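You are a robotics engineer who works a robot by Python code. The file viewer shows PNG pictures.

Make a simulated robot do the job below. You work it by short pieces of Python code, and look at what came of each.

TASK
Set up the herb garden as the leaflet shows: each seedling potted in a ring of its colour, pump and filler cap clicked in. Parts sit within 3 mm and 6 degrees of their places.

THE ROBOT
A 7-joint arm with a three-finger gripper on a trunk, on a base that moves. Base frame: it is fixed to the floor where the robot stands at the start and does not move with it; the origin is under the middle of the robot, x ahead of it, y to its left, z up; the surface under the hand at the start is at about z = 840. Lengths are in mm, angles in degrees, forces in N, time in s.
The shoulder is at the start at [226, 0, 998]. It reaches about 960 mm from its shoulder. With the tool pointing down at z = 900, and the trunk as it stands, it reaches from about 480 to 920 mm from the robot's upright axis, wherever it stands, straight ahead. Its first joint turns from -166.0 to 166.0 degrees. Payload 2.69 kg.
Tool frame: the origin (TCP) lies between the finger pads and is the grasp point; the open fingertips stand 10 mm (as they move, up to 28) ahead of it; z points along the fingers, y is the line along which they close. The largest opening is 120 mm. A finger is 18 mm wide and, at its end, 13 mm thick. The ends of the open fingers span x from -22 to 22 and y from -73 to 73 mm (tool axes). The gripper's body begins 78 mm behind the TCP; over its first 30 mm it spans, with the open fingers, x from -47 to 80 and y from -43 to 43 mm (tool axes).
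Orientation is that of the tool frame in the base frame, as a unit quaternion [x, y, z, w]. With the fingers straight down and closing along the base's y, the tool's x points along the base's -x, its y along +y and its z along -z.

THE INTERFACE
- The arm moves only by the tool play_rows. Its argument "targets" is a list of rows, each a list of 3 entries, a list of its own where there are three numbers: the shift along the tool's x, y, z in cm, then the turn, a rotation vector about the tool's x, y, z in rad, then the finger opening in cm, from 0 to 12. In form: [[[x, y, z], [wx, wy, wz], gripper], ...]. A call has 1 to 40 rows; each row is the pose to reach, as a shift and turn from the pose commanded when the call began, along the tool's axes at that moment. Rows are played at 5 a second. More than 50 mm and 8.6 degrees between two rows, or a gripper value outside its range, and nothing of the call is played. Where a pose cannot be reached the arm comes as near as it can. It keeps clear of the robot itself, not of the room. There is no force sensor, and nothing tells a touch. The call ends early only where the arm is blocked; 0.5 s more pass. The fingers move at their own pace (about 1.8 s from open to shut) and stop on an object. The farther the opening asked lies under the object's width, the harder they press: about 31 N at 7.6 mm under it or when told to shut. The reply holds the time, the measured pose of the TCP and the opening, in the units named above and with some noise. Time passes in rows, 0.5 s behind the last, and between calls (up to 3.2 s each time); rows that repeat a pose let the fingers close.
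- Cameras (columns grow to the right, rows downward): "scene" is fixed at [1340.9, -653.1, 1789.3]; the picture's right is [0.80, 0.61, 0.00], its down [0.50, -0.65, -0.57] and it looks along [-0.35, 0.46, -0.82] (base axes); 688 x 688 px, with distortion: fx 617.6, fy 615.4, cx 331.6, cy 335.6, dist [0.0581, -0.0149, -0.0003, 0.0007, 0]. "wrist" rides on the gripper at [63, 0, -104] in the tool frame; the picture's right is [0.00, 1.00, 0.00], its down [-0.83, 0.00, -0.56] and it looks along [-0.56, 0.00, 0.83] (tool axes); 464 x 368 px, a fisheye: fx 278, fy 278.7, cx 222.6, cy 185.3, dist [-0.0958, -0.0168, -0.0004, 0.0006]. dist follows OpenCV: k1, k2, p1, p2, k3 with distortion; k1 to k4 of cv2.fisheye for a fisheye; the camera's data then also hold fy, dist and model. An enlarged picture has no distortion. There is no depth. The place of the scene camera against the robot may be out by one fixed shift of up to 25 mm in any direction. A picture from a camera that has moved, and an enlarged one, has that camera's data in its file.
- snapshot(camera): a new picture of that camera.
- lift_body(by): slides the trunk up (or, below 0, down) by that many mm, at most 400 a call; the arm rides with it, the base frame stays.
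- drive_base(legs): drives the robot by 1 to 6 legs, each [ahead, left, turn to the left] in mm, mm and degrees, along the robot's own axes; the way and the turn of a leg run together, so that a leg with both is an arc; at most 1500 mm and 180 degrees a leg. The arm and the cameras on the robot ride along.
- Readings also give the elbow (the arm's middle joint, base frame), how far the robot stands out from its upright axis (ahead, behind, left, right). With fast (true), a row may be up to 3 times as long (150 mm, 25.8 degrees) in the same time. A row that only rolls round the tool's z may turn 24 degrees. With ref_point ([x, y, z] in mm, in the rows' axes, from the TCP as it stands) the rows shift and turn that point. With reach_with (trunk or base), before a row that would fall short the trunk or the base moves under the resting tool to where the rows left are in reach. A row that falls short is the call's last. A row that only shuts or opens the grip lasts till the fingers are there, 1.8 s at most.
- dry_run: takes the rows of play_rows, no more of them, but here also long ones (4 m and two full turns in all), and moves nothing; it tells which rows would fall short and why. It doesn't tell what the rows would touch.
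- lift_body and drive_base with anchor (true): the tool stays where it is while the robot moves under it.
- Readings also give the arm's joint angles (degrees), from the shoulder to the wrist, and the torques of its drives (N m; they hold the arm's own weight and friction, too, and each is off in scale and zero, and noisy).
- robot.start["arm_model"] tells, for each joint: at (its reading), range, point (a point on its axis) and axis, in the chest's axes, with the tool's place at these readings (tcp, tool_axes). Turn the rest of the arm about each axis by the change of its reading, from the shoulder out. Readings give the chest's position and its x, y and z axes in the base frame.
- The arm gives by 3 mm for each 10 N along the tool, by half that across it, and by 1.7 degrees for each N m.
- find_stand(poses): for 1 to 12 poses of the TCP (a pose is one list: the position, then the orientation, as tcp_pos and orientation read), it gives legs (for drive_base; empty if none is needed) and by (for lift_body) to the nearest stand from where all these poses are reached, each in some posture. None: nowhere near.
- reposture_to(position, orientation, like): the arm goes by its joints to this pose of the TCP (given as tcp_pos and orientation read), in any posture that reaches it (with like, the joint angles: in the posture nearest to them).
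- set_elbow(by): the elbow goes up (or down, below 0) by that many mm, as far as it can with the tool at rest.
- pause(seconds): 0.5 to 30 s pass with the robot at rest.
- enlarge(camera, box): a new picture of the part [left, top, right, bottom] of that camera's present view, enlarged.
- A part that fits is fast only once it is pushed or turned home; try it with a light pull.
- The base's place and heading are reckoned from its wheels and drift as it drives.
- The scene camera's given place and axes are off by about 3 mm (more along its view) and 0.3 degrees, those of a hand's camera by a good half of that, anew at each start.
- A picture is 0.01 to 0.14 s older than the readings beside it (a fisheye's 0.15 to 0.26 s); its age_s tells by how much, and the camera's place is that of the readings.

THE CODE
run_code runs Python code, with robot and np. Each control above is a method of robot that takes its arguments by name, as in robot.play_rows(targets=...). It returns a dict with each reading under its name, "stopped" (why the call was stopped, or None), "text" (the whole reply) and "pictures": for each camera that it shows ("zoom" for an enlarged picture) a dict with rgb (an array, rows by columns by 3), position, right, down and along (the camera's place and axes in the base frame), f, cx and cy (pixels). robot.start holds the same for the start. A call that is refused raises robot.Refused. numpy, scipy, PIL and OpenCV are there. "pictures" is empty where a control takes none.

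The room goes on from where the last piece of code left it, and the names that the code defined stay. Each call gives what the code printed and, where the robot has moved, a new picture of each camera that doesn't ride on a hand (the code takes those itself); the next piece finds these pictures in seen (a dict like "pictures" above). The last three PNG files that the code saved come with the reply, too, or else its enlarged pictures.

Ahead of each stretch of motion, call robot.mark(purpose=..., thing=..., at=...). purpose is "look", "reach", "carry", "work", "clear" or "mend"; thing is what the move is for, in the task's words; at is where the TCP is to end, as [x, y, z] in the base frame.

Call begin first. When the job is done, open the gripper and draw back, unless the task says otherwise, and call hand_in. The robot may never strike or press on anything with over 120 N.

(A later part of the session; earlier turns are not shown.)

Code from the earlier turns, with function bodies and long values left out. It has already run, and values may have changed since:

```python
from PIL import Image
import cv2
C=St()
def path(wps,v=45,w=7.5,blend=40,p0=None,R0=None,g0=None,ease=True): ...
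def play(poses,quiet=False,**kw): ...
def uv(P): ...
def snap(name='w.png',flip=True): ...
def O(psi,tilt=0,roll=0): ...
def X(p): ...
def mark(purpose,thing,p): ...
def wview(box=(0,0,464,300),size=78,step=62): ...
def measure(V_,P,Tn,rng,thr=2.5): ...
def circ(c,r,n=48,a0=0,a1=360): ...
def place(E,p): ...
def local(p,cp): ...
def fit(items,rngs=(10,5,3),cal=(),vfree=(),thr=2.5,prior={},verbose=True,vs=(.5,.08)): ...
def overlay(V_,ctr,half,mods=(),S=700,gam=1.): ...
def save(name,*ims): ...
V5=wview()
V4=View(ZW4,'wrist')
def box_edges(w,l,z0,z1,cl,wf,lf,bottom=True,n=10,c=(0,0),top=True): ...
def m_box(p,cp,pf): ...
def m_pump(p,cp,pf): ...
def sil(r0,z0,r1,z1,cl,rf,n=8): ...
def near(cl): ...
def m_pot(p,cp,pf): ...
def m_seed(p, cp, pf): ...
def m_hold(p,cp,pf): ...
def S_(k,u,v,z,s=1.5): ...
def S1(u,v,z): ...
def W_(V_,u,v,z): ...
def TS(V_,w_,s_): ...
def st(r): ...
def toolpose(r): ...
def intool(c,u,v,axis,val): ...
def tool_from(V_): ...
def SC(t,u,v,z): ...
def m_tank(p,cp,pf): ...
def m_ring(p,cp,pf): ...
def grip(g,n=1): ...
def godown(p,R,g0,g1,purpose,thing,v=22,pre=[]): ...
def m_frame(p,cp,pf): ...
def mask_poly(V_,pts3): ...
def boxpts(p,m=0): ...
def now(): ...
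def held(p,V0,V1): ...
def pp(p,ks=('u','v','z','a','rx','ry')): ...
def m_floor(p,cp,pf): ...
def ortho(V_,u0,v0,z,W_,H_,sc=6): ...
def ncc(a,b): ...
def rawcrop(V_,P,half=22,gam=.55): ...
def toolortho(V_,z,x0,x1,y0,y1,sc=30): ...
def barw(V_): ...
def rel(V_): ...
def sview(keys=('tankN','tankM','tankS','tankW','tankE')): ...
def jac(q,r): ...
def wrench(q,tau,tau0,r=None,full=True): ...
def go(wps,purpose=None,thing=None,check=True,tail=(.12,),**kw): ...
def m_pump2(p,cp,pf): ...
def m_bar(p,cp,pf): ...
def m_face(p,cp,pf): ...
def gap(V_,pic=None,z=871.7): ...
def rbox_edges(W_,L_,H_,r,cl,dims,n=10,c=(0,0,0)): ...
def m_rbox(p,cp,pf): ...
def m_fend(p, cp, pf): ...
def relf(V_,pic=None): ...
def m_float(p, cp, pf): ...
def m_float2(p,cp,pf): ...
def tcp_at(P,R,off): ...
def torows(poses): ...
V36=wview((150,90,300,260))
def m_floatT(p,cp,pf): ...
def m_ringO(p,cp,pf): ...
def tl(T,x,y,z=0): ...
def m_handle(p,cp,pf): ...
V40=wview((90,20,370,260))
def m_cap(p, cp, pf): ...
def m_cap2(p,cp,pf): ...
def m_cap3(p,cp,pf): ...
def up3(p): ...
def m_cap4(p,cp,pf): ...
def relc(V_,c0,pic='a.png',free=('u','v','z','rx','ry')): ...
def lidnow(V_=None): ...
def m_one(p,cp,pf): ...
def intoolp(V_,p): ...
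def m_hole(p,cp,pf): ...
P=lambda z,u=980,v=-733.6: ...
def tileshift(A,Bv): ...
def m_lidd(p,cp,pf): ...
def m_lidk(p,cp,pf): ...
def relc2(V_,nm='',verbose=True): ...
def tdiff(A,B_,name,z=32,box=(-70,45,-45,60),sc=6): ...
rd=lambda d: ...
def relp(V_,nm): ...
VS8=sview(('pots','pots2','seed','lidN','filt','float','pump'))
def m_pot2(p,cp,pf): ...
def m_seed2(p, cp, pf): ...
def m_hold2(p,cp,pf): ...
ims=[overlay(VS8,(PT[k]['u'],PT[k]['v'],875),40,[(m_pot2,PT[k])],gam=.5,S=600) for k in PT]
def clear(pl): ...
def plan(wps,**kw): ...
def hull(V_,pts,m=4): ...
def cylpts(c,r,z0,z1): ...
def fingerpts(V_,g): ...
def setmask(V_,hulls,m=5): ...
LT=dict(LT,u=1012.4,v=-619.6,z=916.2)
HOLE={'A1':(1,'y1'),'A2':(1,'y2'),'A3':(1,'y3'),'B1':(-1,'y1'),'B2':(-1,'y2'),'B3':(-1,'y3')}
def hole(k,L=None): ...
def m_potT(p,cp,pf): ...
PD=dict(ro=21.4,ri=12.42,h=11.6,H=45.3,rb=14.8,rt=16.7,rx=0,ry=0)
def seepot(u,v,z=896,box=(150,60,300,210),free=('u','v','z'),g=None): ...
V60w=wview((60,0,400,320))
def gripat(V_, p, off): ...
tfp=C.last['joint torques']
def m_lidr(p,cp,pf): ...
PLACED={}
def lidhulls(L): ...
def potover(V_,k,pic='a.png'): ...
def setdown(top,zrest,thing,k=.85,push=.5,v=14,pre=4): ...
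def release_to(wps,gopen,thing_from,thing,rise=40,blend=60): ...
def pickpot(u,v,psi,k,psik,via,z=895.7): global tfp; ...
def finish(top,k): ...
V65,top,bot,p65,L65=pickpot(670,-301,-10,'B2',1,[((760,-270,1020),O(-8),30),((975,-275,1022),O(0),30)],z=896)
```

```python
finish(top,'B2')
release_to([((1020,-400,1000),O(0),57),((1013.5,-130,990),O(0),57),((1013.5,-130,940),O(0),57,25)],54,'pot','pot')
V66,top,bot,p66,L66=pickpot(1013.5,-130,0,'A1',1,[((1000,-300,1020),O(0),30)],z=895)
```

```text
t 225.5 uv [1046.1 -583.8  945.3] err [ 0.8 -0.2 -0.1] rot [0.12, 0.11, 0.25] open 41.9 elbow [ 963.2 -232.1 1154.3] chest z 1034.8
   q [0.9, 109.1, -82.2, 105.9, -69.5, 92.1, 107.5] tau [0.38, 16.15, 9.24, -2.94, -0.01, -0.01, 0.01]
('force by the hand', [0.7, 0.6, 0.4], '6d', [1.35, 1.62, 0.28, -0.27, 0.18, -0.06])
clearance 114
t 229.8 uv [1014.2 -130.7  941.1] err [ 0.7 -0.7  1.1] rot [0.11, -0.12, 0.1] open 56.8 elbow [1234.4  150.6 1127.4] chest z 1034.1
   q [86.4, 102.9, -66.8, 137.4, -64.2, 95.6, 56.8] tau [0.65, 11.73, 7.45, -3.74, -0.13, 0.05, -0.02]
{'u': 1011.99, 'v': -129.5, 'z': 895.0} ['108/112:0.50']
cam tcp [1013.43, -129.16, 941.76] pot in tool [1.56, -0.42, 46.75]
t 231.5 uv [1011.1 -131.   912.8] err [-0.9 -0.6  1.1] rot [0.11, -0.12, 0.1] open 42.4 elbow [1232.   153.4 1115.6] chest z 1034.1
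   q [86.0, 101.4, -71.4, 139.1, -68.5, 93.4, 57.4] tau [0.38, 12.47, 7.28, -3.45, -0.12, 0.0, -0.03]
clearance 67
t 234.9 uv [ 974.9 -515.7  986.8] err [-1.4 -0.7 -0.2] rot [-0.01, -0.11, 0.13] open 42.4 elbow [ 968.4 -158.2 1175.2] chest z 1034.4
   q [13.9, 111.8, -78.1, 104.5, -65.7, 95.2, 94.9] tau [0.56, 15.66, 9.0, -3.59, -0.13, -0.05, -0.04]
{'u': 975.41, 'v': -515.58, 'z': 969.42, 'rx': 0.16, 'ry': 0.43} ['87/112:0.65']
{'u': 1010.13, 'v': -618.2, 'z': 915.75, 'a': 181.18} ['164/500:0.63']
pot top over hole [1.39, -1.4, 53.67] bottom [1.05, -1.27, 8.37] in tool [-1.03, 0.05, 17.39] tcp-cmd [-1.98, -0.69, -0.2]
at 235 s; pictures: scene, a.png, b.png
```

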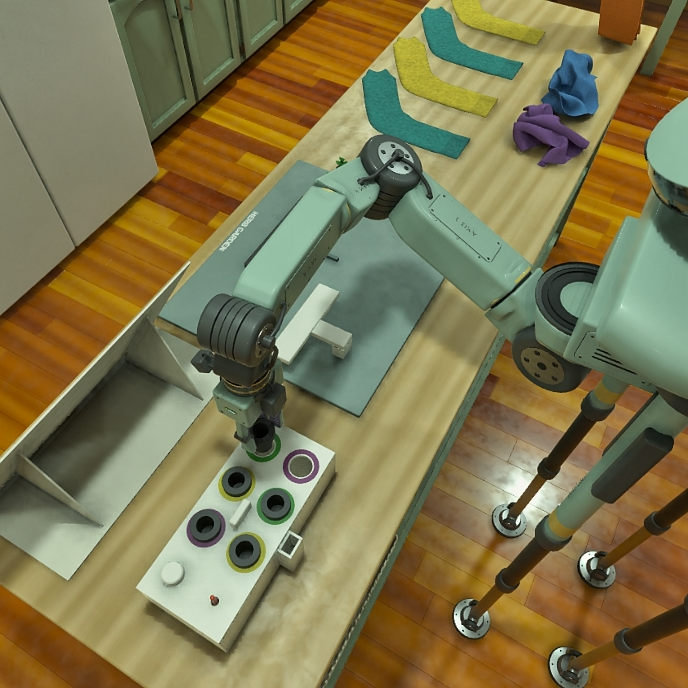

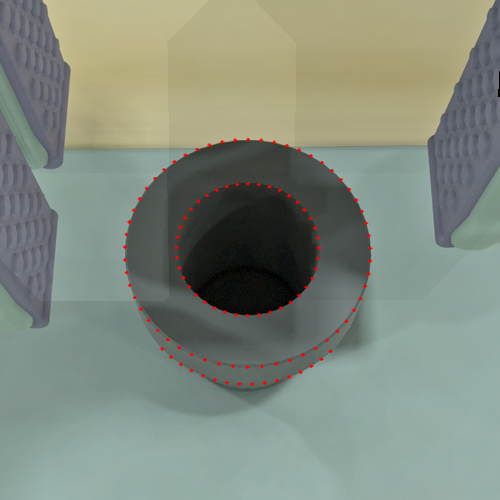

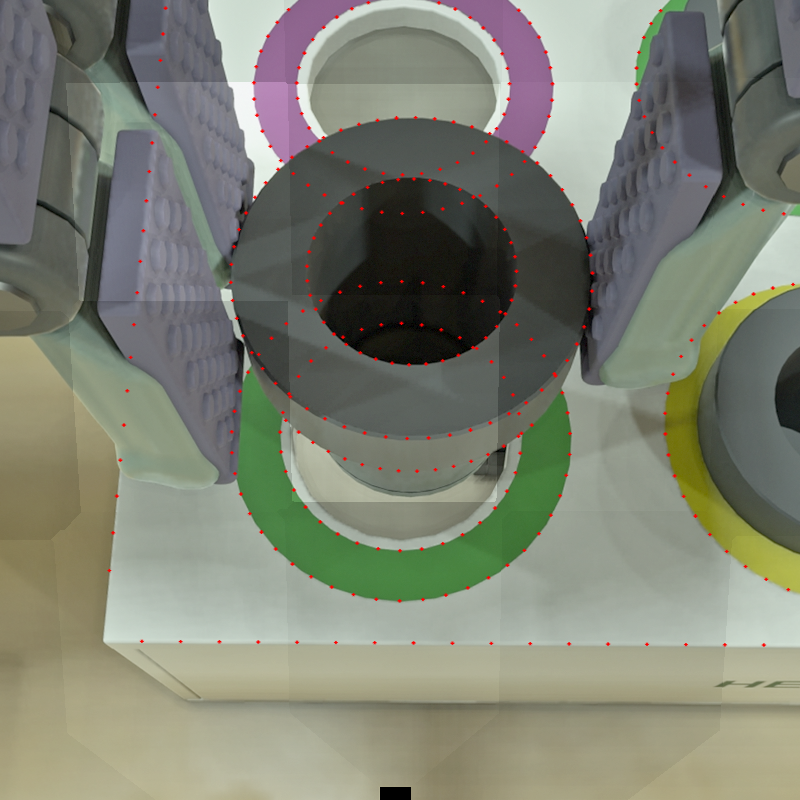

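```python
finish(top,'A1')
release_to([((990,-380,1000),O(0),57),((1003.3,115.5,990),O(0),57),((1003.3,115.5,940),O(0),57,25)],54,'pot','pot')
V67,top,bot,p67,L67=pickpot(1003.3,115.5,0,'B1',1,[((1015,-100,1020),O(0),30)],z=895)
```

```text
t 236.3 uv [ 974.8 -515.6  945. ] err [-0.3 -1.8  0.2] rot [-0.01, -0.11, 0.13] open 42.4 elbow [ 961.2 -153.2 1157.1] chest z 1034.4
   q [14.2, 109.3, -81.8, 107.6, -69.0, 91.6, 95.8] tau [0.77, 16.08, 9.07, -3.21, -0.1, 0.05, -0.01]
('force by the hand', [0.3, 0.6, 0.5], '6d', [1.19, 1.64, 0.33, -0.27, 0.28, -0.03])
clearance 62
t 241.6 uv [1002.9  115.2  942.5] err [-0.4 -0.3  2.5] rot [-0.02, -0.23, 0.21] open 57.4 elbow [1359.9  152.2 1127.5] chest z 1035.6
   q [107.1, 103.7, -76.7, 114.0, -72.0, 96.3, 11.3] tau [0.76, 14.88, 8.7, -2.6, -0.21, -0.12, -0.06]
{'u': 1002.91, 'v': 115.33, 'z': 896.48} ['101/112:0.62']
cam tcp [1002.74, 115.93, 942.84] pot in tool [0.02, -0.62, 46.37]
t 243.3 uv [1002.1  114.7  913. ] err [-1.3 -0.2  0.9] rot [-0.02, -0.23, 0.21] open 42.1 elbow [1356.6  159.5 1112.9] chest z 1035.5
   q [107.2, 101.9, -79.6, 115.6, -74.7, 94.2, 11.9] tau [0.27, 15.93, 9.12, -2.44, -0.1, 0.0, 0.0]
clearance 130
t 247.5 uv [1045.  -515.9  987.7] err [ 0.7 -2.3  0.7] rot [0.11, -0.01, 0.02] open 42.1 elbow [ 965.6 -168.7 1171.4] chest z 1035.1
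   q [12.2, 111.0, -73.7, 113.4, -64.1, 95.8, 106.5] tau [0.7, 14.61, 8.52, -3.95, -0.12, -0.06, -0.04]
{'u': 1045.16, 'v': -514.39, 'z': 969.85, 'rx': 0.42, 'ry': 0.02} ['93/112:0.56']
{'u': 1011.86, 'v': -618.52, 'z': 913.98, 'a': 181.05} ['109/464:0.33']
pot top over hole [1.26, -1.22, 55.86] bottom [1.25, -0.89, 10.57] in tool [-0.24, 0.11, 18.57] tcp-cmd [0.66, -0.95, 1.42]
at 248 s; pictures: scene, a.png, b.png
```

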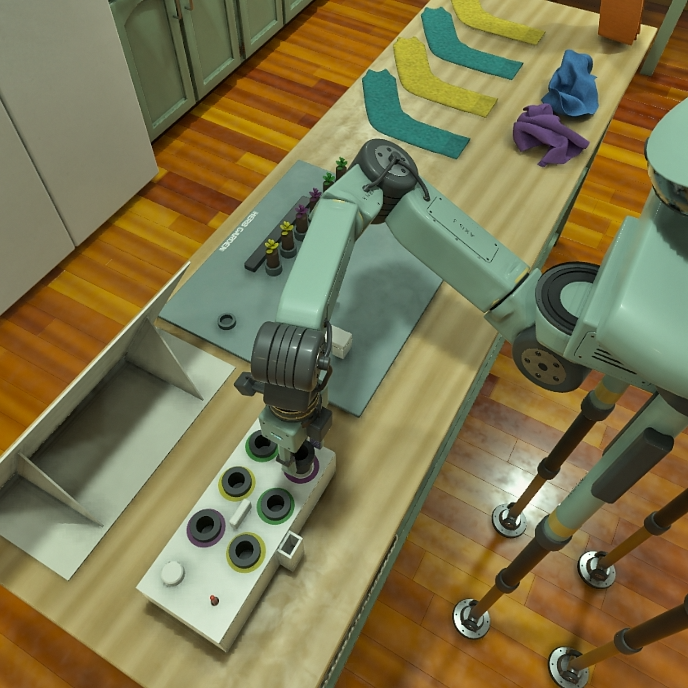

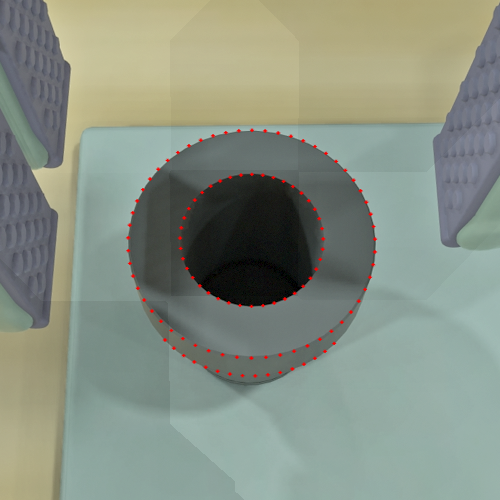

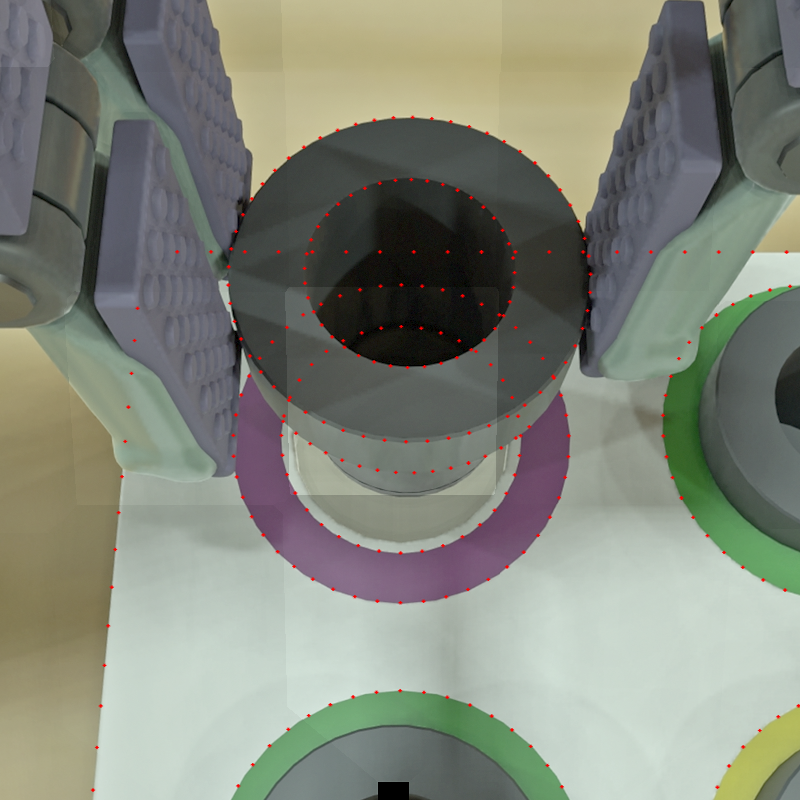

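```python
top[2]=54.9
finish(top,'B1')
SD={'Y1':(752,-160),'Y2':(751,-102),'V1':(749,-46),'V2':(748,9),'G1':(747,66),'G2':(744,124)}
ims=[]
SEED={};HOLD={}
for k,(u,v) in SD.items():
    s=dict(u=u,v=v,z=905,r=11.5,Lv=25); fit([(m_seed2,s,['u','v','r'],[VS8])],rngs=(25,12,6),thr=3,verbose=False)
    SEED[k]=s; ims.append(overlay(VS8,(u,v,895),45,[(m_seed2,s)],gam=.6,S=450)); print(k,rd(s))
Image.fromarray(np.concatenate([np.concatenate(ims[:3],1),np.concatenate(ims[3:],1)],0)).save('a.png')
```

```text
t 248.9 uv [1044.1 -513.7  947.1] err [ 0.9 -1.2  3.5] rot [0.0, 0.0, 0.02] open 42.1 elbow [ 962.9 -164.3 1158.5] chest z 1035.4
   q [12.8, 108.5, -77.9, 116.8, -68.1, 92.0, 107.3] tau [-0.2, 13.27, 6.35, -2.5, -0.18, -0.17, -0.01]
('force by the hand', [0.6, -0.6, -7.3], '6d', [1.85, -1.13, -7.43, 0.13, 0.44, -0.03])
Traceback (most recent call last):
  File "code131", line 2, in <module>
    finish(top,'B1')
    ~~~~~~^^^^^^^^^^
  File "code127", line 14, in finish
    assert -7<F[1][2]<1.5 and abs(r['tcp_pos'][2]-C.p[2])<4
           ^^^^^^^^^^^^^^^^^^^^^^^^^^^^^^^^^^^^^^^^^^^^^^^^
AssertionError
at 249 s; pictures: scene
```

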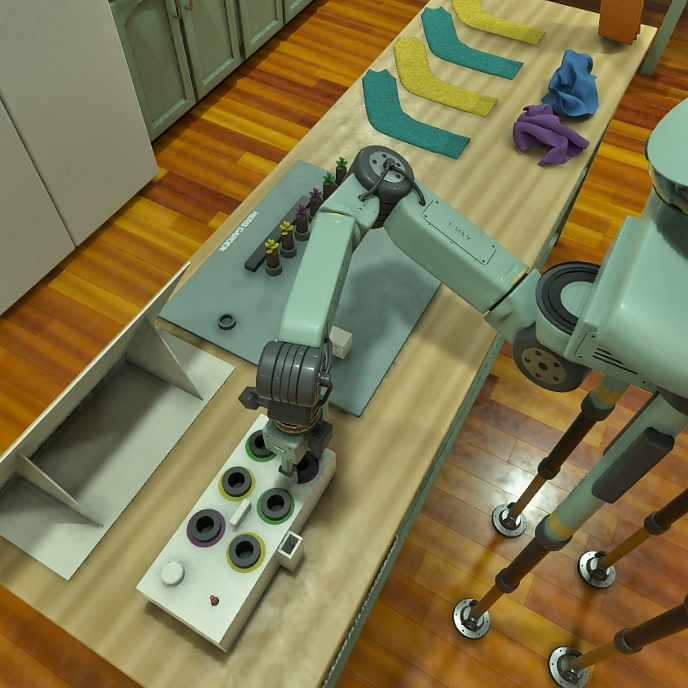

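```python
V68=wview((90,40,360,310)); top,bot,p68,L68=potover(V68,'B1','b.png'); PLACED['B1']=1
SD={'Y1':(752,-160),'Y2':(751,-102),'V1':(749,-46),'V2':(748,9),'G1':(747,66),'G2':(744,124)}
ims=[]
SEED={};HOLD={}
for k,(u,v) in SD.items():
    s=dict(u=u,v=v,z=905,r=11.5,Lv=25); fit([(m_seed2,s,['u','v','r'],[VS8])],rngs=(25,12,6),thr=3,verbose=False)
    SEED[k]=s; ims.append(overlay(VS8,(u,v,895),45,[(m_seed2,s)],gam=.6,S=450)); print(k,rd(s))
Image.fromarray(np.concatenate([np.concatenate(ims[:3],1),np.concatenate(ims[3:],1)],0)).save('a.png')
```

```text
{'u': 1044.07, 'v': -512.61, 'z': 927.83, 'rx': 0.09, 'ry': 0.16} ['94/112:0.81']
{'u': 1012.17, 'v': -618.78, 'z': 915.5, 'a': 181.17} ['82/464:0.35']
pot top over hole [0.07, 0.76, 12.34] bottom [-0.06, 0.83, -32.96] in tool [-0.19, 0.09, 18.39] tcp-cmd [0.7, -0.14, 2.62]
Y1 {'u': 750.96, 'v': -160.72, 'z': 905.0, 'r': 12.01, 'Lv': 25.0}
Y2 {'u': 742.85, 'v': -92.5, 'z': 905.0, 'r': 12.5, 'Lv': 25.0}
V1 {'u': 748.35, 'v': -48.51, 'z': 905.0, 'r': 12.57, 'Lv': 25.0}
V2 {'u': 747.07, 'v': 9.66, 'z': 905.0, 'r': 13.97, 'Lv': 25.0}
G1 {'u': 739.12, 'v': 76.07, 'z': 905.0, 'r': 13.34, 'Lv': 25.0}
G2 {'u': 737.33, 'v': 130.26, 'z': 905.0, 'r': 12.05, 'Lv': 25.0}
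at 249 s; pictures: b.png, a.png
```

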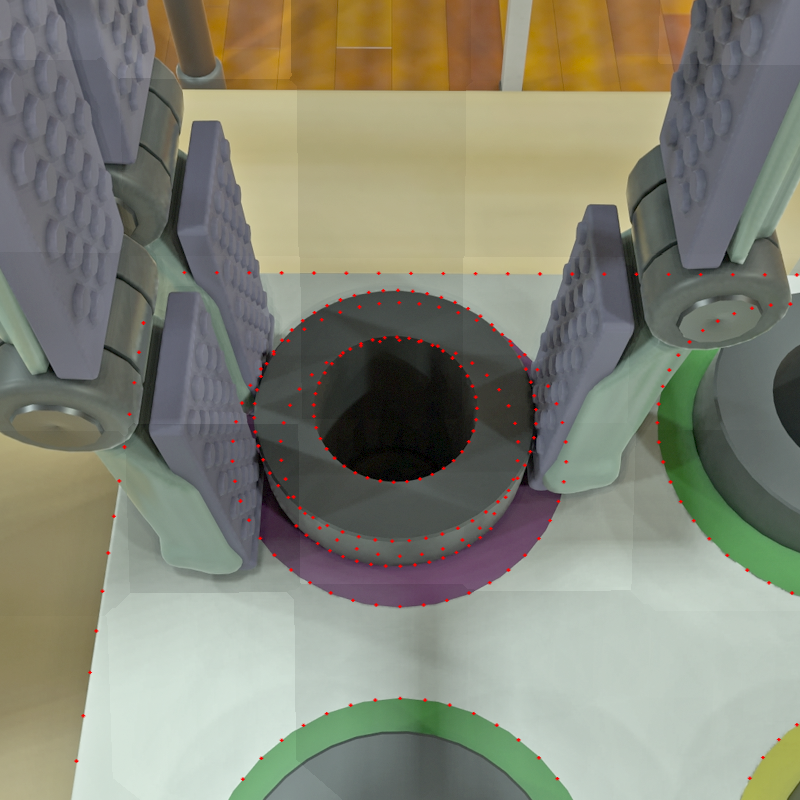

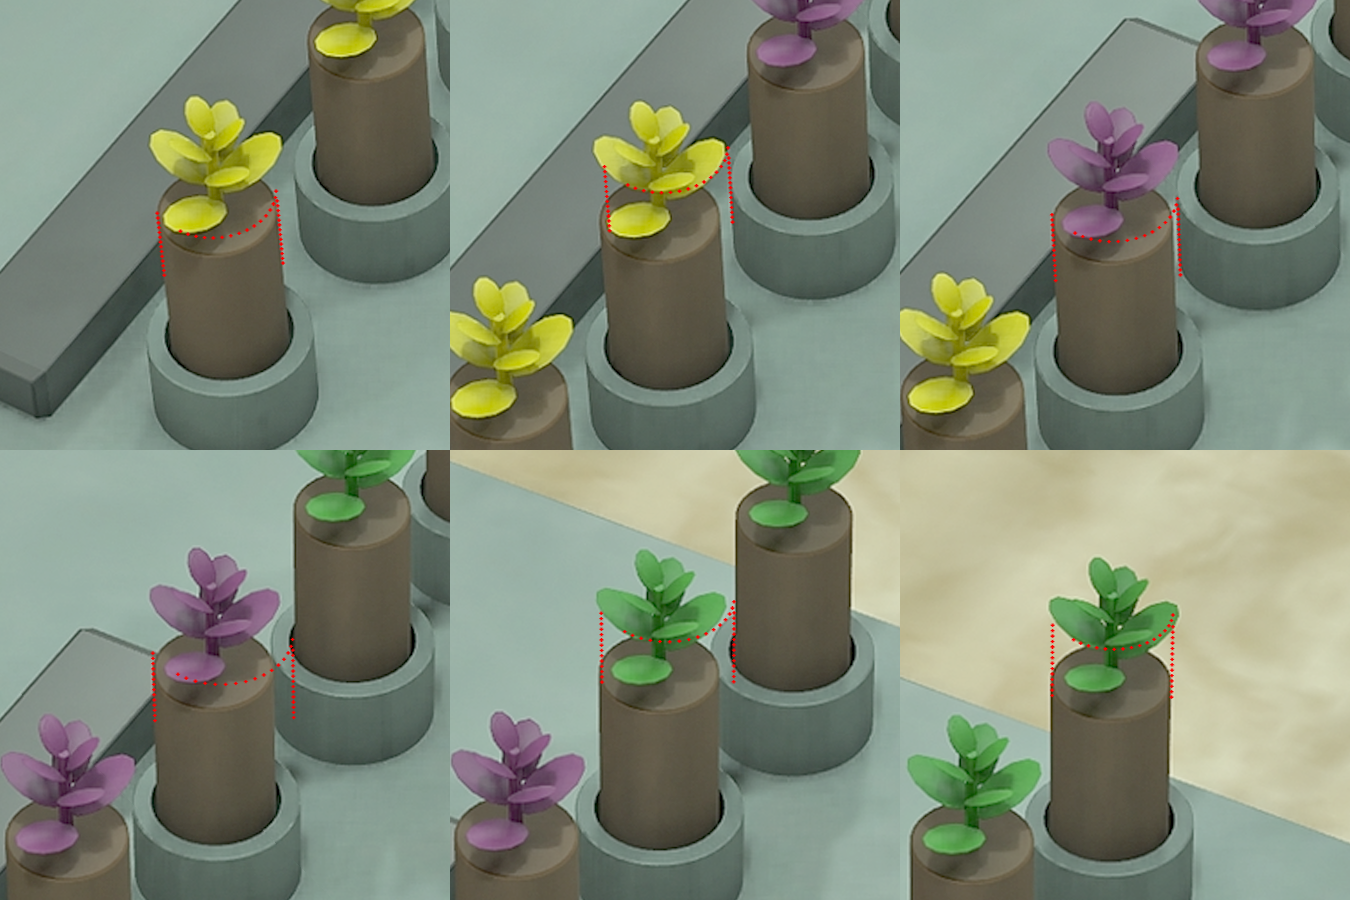

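```python
for V_ in (V4,V5,VS8): V_.mask=None
ims=[];ims2=[]
for k,(u,v) in SD.items():
    views=[VS8,V4]+([V5] if k in('Y1','Y2','V1') else [])
    best=None
    for z in (866,869):
      for du,dv in ((0,0),(2,-2),(-2,2)):
        h=dict(u=u+du,v=v+dv,z=z,ro=16.8,ri=13,H=18); fit([(m_hold2,h,['u','v'],[VS8])],rngs=(14,8,5),thr=1.5,verbose=False)
        P_,T_=m_hold2(h,VS8.pose()[0],h); M,nn,ok,F=measure(VS8,P_,T_,5,1.5); e=np.abs(((VS8.norm(P_)-M)*nn).sum(1)*F); e[~ok]=3; sc=np.minimum(e,3).mean()
        if best is None or sc<best[0]: best=(sc,h)
    h=best[1]; fit([(m_hold2,h,['u','v','z','ro','ri','H'],views)],rngs=(10,6,4,3),thr=1.5); HOLD[k]=h
    s=dict(u=h['u'],v=h['v'],z=899.5,r=11.8,Lv=22); fit([(m_seed2,s,['z','r'],[VS8])],rngs=(8,5),thr=1.5,verbose=False); fit([(m_seed2,s,['u','v','z','r'],views)],rngs=(6,4,3),thr=1.5); SEED[k]=s
    ims.append(overlay(VS8,(u,v,885),42,[(m_seed2,s),(m_hold2,h)],gam=.6,S=450))
Image.fromarray(np.concatenate([np.concatenate(ims[:3],1),np.concatenate(ims[3:],1)],0)).save('a.png')
```

```text
{'u': 755.31, 'v': -165.96, 'z': 870.08, 'ro': 16.98, 'ri': 13.04, 'H': 19.27} ['44/44:0.26', '44/44:0.41', '43/44:0.16']
{'u': 755.41, 'v': -166.04, 'z': 890.92, 'r': 12.01} ['29/44:0.59', '32/44:0.28', '26/44:0.16']
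{'u': 754.14, 'v': -110.97, 'z': 870.0, 'ro': 16.96, 'ri': 12.97, 'H': 19.28} ['44/44:0.13', '43/44:0.33', '44/44:0.16']
{'u': 754.29, 'v': -111.09, 'z': 888.56, 'r': 12.03} ['29/44:0.55', '31/44:0.34', '31/44:0.14']
{'u': 753.09, 'v': -56.01, 'z': 870.15, 'ro': 17.02, 'ri': 12.97, 'H': 19.23} ['44/44:0.15', '42/44:0.32', '41/44:0.22']
{'u': 753.16, 'v': -56.14, 'z': 888.32, 'r': 11.98} ['31/44:0.25', '32/44:0.27', '31/44:0.20']
{'u': 751.96, 'v': -1.15, 'z': 870.41, 'ro': 13.1, 'ri': 13.09, 'H': 23.78} ['42/44:0.22', '43/44:0.25']
{'u': 751.93, 'v': -1.22, 'z': 886.96, 'r': 12.02} ['31/44:0.60', '30/44:0.38']
{'u': 750.87, 'v': 53.82, 'z': 870.57, 'ro': 13.15, 'ri': 13.15, 'H': 23.94} ['42/44:0.40', '41/44:0.32']
{'u': 750.79, 'v': 53.65, 'z': 888.95, 'r': 11.97} ['31/44:0.28', '31/44:0.20']
{'u': 749.89, 'v': 108.66, 'z': 870.69, 'ro': 13.18, 'ri': 13.17, 'H': 24.01} ['43/44:0.56', '41/44:0.34']
{'u': 749.76, 'v': 108.55, 'z': 888.47, 'r': 11.93} ['31/44:0.21', '31/44:0.32']
at 249 s; pictures: a.png
```

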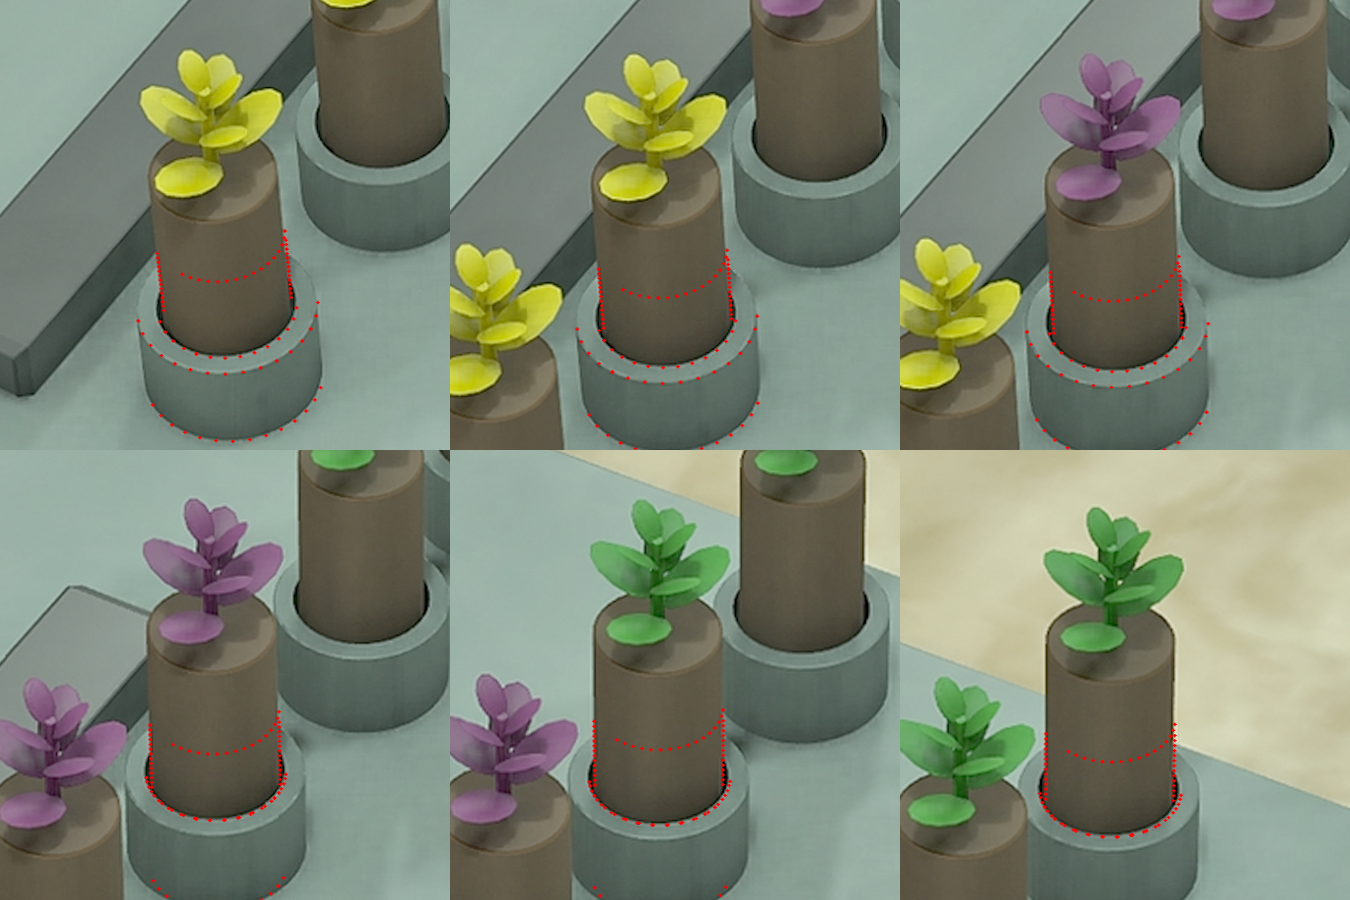

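```python
for k in SD:
    views=[VS8,V4]+([V5] if k in('Y1','Y2','V1') else [])
    s=dict(SEED[k],z=907,r=12,Lv=28); fit([(m_seed2,s,['z'],[VS8])],rngs=(10,5),thr=1.5,verbose=False); fit([(m_seed2,s,['u','v','z','r'],views)],rngs=(6,4,3),thr=1.5); SEED[k]=s
def grid(im,sc,n):
    im=im.copy(); c=im.shape[0]//2
    for r_ in (12,15,18): cv2.circle(im,(c,c),int(r_*sc),(255,0,0),1,cv2.LINE_AA)
    return im
s=SEED['Y1']; ims=[grid(ortho(V5,s['u']-25,s['v']+25,z,50,50,10),10,0) for z in (912,917,922)]
s=SEED['G2']; ims2=[grid(ortho(V36,s['u']-25,s['v']+25,z,50,50,10),10,0) for z in (912,917,922)]
Image.fromarray(np.concatenate([np.concatenate(ims,1),np.concatenate(ims2,1)],0)).save('a.png')
save('b.png',overlay(V4,(755,-166,905),35,[(m_seed2,SEED['Y1'])],S=600,gam=.7),overlay(V60w,(755,-166,905),35,S=600,gam=.7),overlay(V40,(752,-1,905),35,S=600,gam=.7))
```

```text
{'u': 755.37, 'v': -166.0, 'z': 907.01, 'r': 11.96} ['44/44:0.44', '44/44:0.26', '30/44:0.50']
{'u': 754.31, 'v': -111.1, 'z': 907.21, 'r': 11.98} ['44/44:0.52', '44/44:0.25', '43/44:0.25']
{'u': 753.18, 'v': -56.11, 'z': 907.06, 'r': 11.97} ['44/44:0.42', '44/44:0.24', '44/44:0.25']
{'u': 751.87, 'v': -1.18, 'z': 907.08, 'r': 11.97} ['42/44:0.27', '44/44:0.33']
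{'u': 750.75, 'v': 53.74, 'z': 907.07, 'r': 11.9} ['44/44:0.09', '43/44:0.16']
{'u': 749.7, 'v': 108.59, 'z': 907.17, 'r': 11.92} ['44/44:0.09', '44/44:0.19']
at 249 s; pictures: a.png, b.png
```

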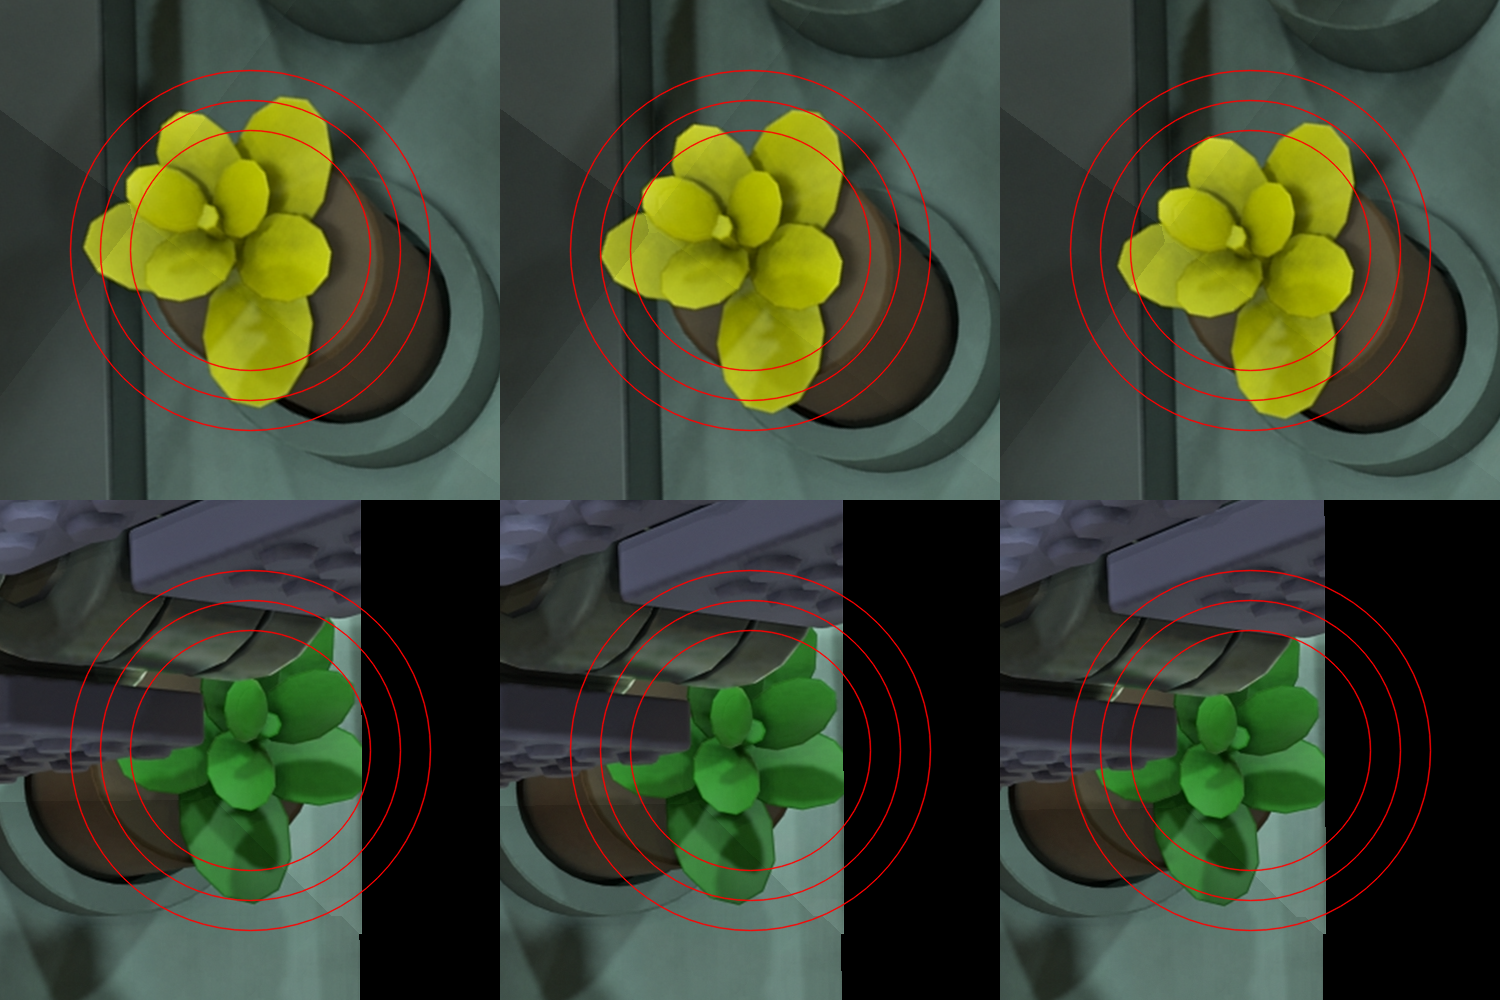

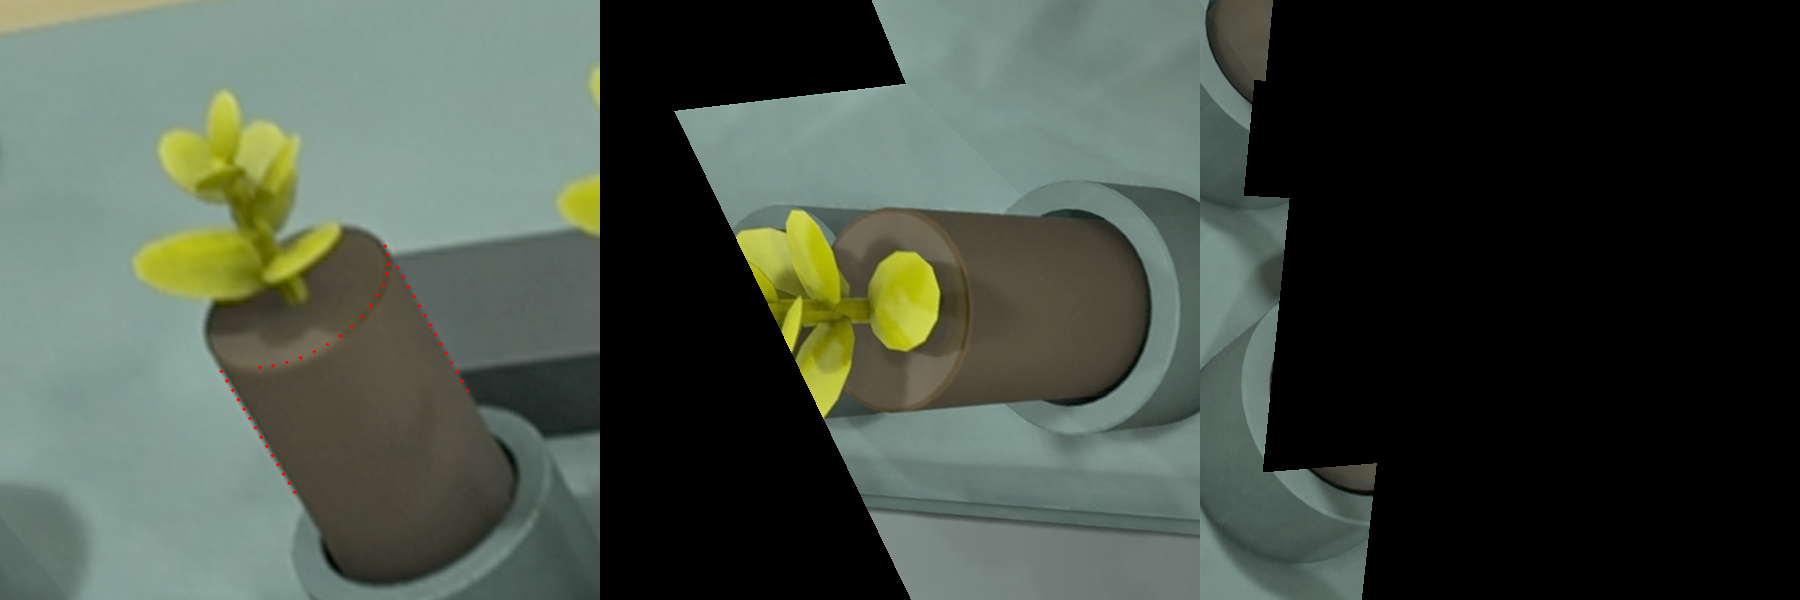

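```python
PS=50
s=SEED['G2']
c=uv(C.p); play([(X((c[0],c[1],c[2]+2)),C.R,C.g)],quiet=True)
release_to([((980,-330,1005),O(15),45),((s['u']+20,s['v']-20,1005),O(PS),40),((s['u'],s['v'],985),O(PS),40),((s['u'],s['v'],963),O(PS),40,20)],54,'pot','green seedling')
V69=wview((150,50,300,230))
setmask(V69,fingerpts(V69,40),2)
save('a.png',overlay(V69,(s['u'],s['v'],895),35,[(m_seed2,s),(m_hold2,dict(HOLD['G2'],ro=17,ri=13,H=19.3))],S=800,gam=.7)); snap()
```

```text
clearance 81
t 254.7 uv [748.4 107.9 964.4] err [-1.3 -0.7  1.4] rot [-0.07, -0.15, 0.04] open 40.0 elbow [1102.1   98.2 1117.9] chest z 1032.6
   q [63.0, 103.1, -82.9, 63.3, -81.3, 102.2, -46.1] tau [0.25, 23.98, 8.44, -1.17, -0.12, -0.08, 0.01]
at 255 s; pictures: scene, a.png, w.png
```

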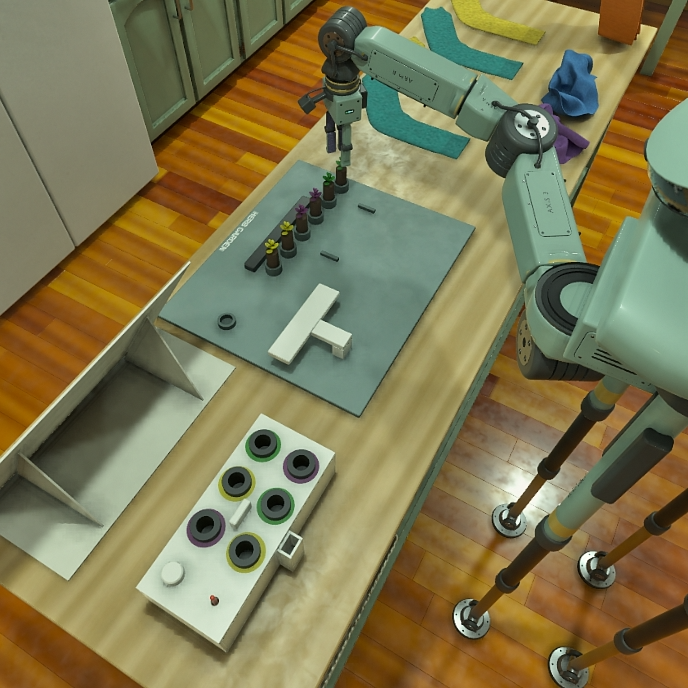

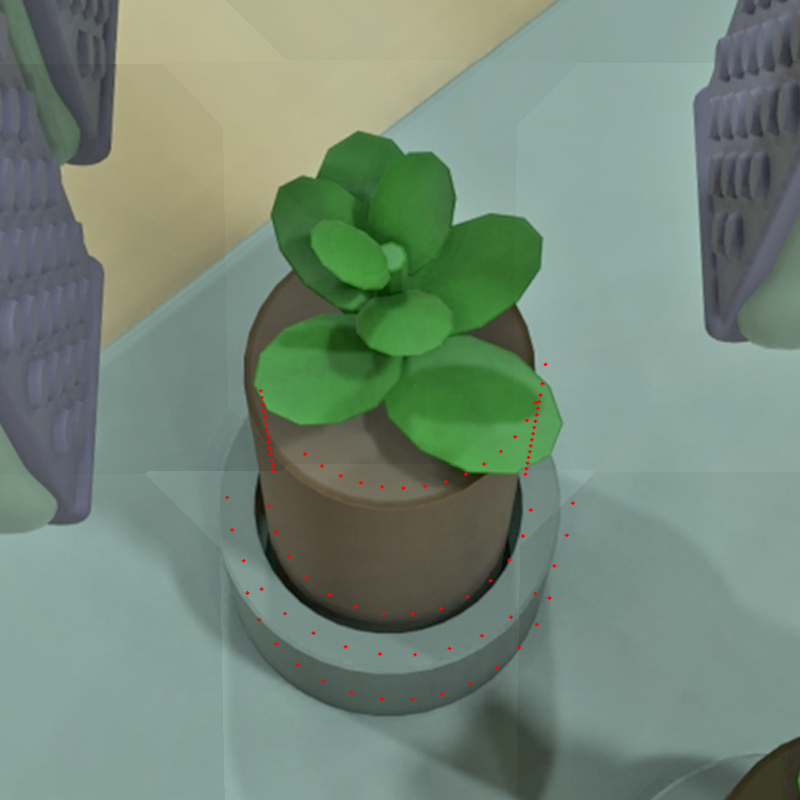

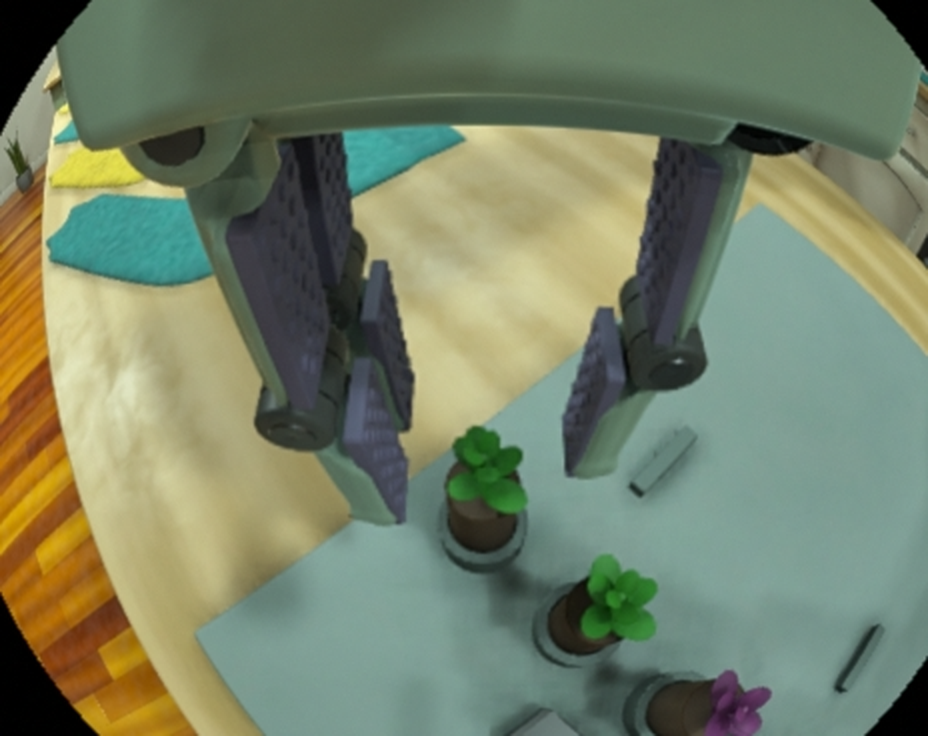

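```python
def m_sh(p,cp,pf):   # seedling in its holder; z: top of the plug
    cl=local(pf,cp);a=near(cl)
    E=[circ((0,0,-.6),12,12,a-55,a+10)]+sil(12,-22,12,-34,cl,12,8)+[circ((0,0,-37),17,20,a-85,a+85),circ((0,0,-37),13,16,a-80,a+80),circ((0,0,-56.4),17,14,a-55,a+55)]
    return place(E,p)
def seeseed(k,V_=None,pic='a.png'):
    V_=V_ or wview((160,70,290,210)); setmask(V_,fingerpts(V_,C.last['opening']),2); s0=SEED[k]; best=None
    for du,dv in ((0,0),(-1.5,-.5),(-1,-2),(-2.5,0)):
        p=dict(u=s0['u']+du,v=s0['v']+dv,z=907.1); fit([(m_sh,p,['u','v'],[V_])],rngs=(20,10,6),thr=1.5,verbose=False)
        P_,T_=m_sh(p,V_.pose()[0],p); M,nn,ok,F=measure(V_,P_,T_,5,1.5); e=np.abs(((V_.norm(P_)-M)*nn).sum(1)*F); e[~ok]=3; sc=np.minimum(e,3).mean()
        if best is None or sc<best[0]: best=(sc,p)
    p=best[1]; fit([(m_sh,p,['u','v','z'],[V_])],rngs=(8,5,3),thr=1.5)
    tp,TR=tool_from(V_); print('cam tcp',tp.round(2).tolist(),'plug in tool',(TR.T@(tl(p,0,0,0)-tp)).round(2).tolist(),'vs map',(tl(p,0,0,0)-tl(s0,0,0,0)).round(2).tolist())
    if pic: save(pic,overlay(V_,(p['u'],p['v'],895),32,[(m_sh,p)],S=600,gam=.7))
    return V_,p
_,p69=seeseed('G2',V69)
VS10=sview(('tankN','tankM','tankS','tankE','tankW'))
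Ls=dict(LT,z=917.5,full=list(HOLE.values())); setmask(VS10,lidhulls(Ls),1)
fit([(m_lidr,Ls,['u','v','z','a','rx','ry'],[VS10])],rngs=(10,5,3)); VS10.mask=None
PS_={}
for k in HOLE:
    h=hole(k,Ls); p=dict(PD,u=h[0],v=h[1],z=h[2]+12); fit([(m_potT,p,['u','v'],[VS10])],rngs=(10,5,3),thr=1.,verbose=False); PS_[k]=p; print(k,(tl(p,0,0,0)-h).round(2).tolist())
save('b.png',overlay(VS10,(1012,-600,920),125,[(m_potT,p) for p in PS_.values()],S=1000,gam=.8))
```

```text
{'u': 747.39, 'v': 107.52, 'z': 911.29} ['73/78:0.89']
cam tcp [748.29, 107.03, 964.99] plug in tool [0.36, 1.02, 53.7] vs map [-2.3, -1.07, 4.12]
{'u': 1013.12, 'v': -619.82, 'z': 917.73, 'a': 181.19, 'rx': 0.27, 'ry': -0.03} ['356/428:0.33']
A1 [-0.0, 0.57, 12.0]
A2 [0.37, 0.75, 12.0]
A3 [-0.05, 0.77, 12.0]
B1 [0.02, 0.67, 12.0]
B2 [0.81, 0.05, 12.0]
B3 [-0.66, -0.67, 12.0]
at 255 s; pictures: a.png, b.png
```

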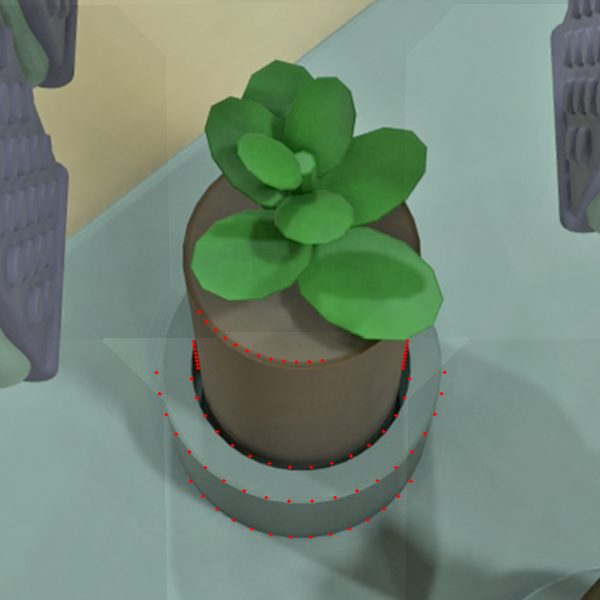

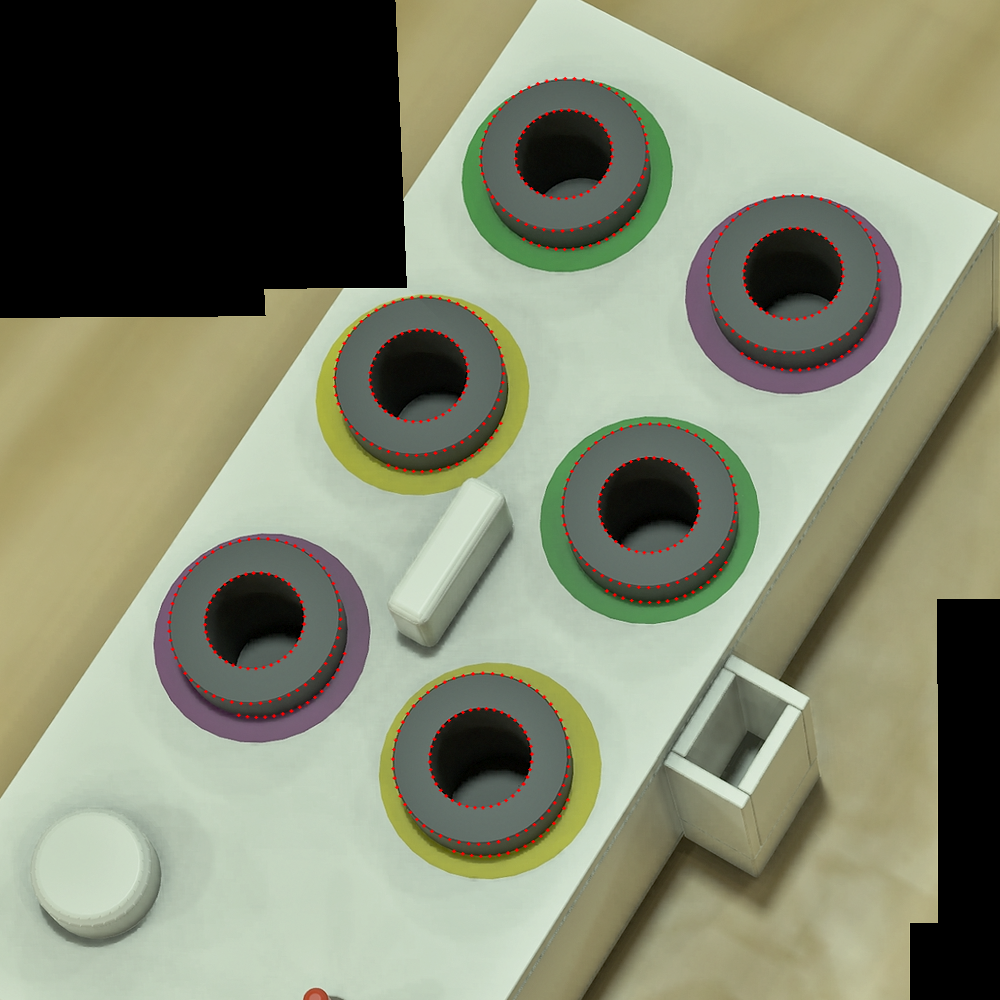

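```python
def seeseed(k,V_=None,pic='a.png'):
    V_=V_ or wview((160,70,290,210)); setmask(V_,fingerpts(V_,C.last['opening']),2); s0=SEED[k]; best=None
    for du,dv in ((0,0),(-1.5,-.5),(-1,-2),(-2.5,0)):
        p=dict(u=s0['u']+du,v=s0['v']+dv,z=907.3); fit([(m_sh,p,['u','v'],[V_])],rngs=(20,10,6),thr=1.5,verbose=False)
        P_,T_=m_sh(p,V_.pose()[0],p); M,nn,ok,F=measure(V_,P_,T_,5,1.5); e=np.abs(((V_.norm(P_)-M)*nn).sum(1)*F); e[~ok]=3; sc=np.minimum(e,3).mean()
        if best is None or sc<best[0]: best=(sc,p)
    p=best[1]; fit([(m_sh,p,['u','v'],[V_])],rngs=(8,5),thr=1.5)
    tp,TR=tool_from(V_); print('cam tcp',tp.round(2).tolist(),'plug in tool',(TR.T@(tl(p,0,0,0)-tp)).round(2).tolist(),'vs map',(tl(p,0,0,0)-tl(s0,0,0,0)).round(2).tolist())
    if pic: save(pic,overlay(V_,(p['u'],p['v'],895),32,[(m_sh,p)],S=600,gam=.7))
    return V_,p
_,p69=seeseed('G2',V69)
g=gripat(V69,p69,(0,0,17.3)); print(g)
godown(g,O(PS),38,14,'reach','green seedling',v=18)
V70=wview((160,90,290,240)); tp,TR=tool_from(V70)
save('b.png',overlay(V70,tp+TR@np.array([0,0,22.]),32,S=800,gam=.7))
```

```text
{'u': 747.88, 'v': 108.16} ['77/78:0.40']
cam tcp [748.29, 107.03, 964.99] plug in tool [-0.43, 1.05, 57.69] vs map [-1.81, -0.44, 0.13]
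[749.2 109.7 922.6]
t 256.8 uv [749.7 108.9 922.9] err [ 0.4 -0.7  0.3] rot [-0.07, -0.15, 0.04] open 26.9 elbow [1106.5  108.1 1103.7] chest z 1032.6
   q [64.3, 100.1, -84.6, 66.4, -82.9, 99.0, -45.1] tau [0.19, 23.45, 8.71, -1.27, -0.08, -0.07, -0.01]
at 257 s; pictures: scene, a.png, b.png
```

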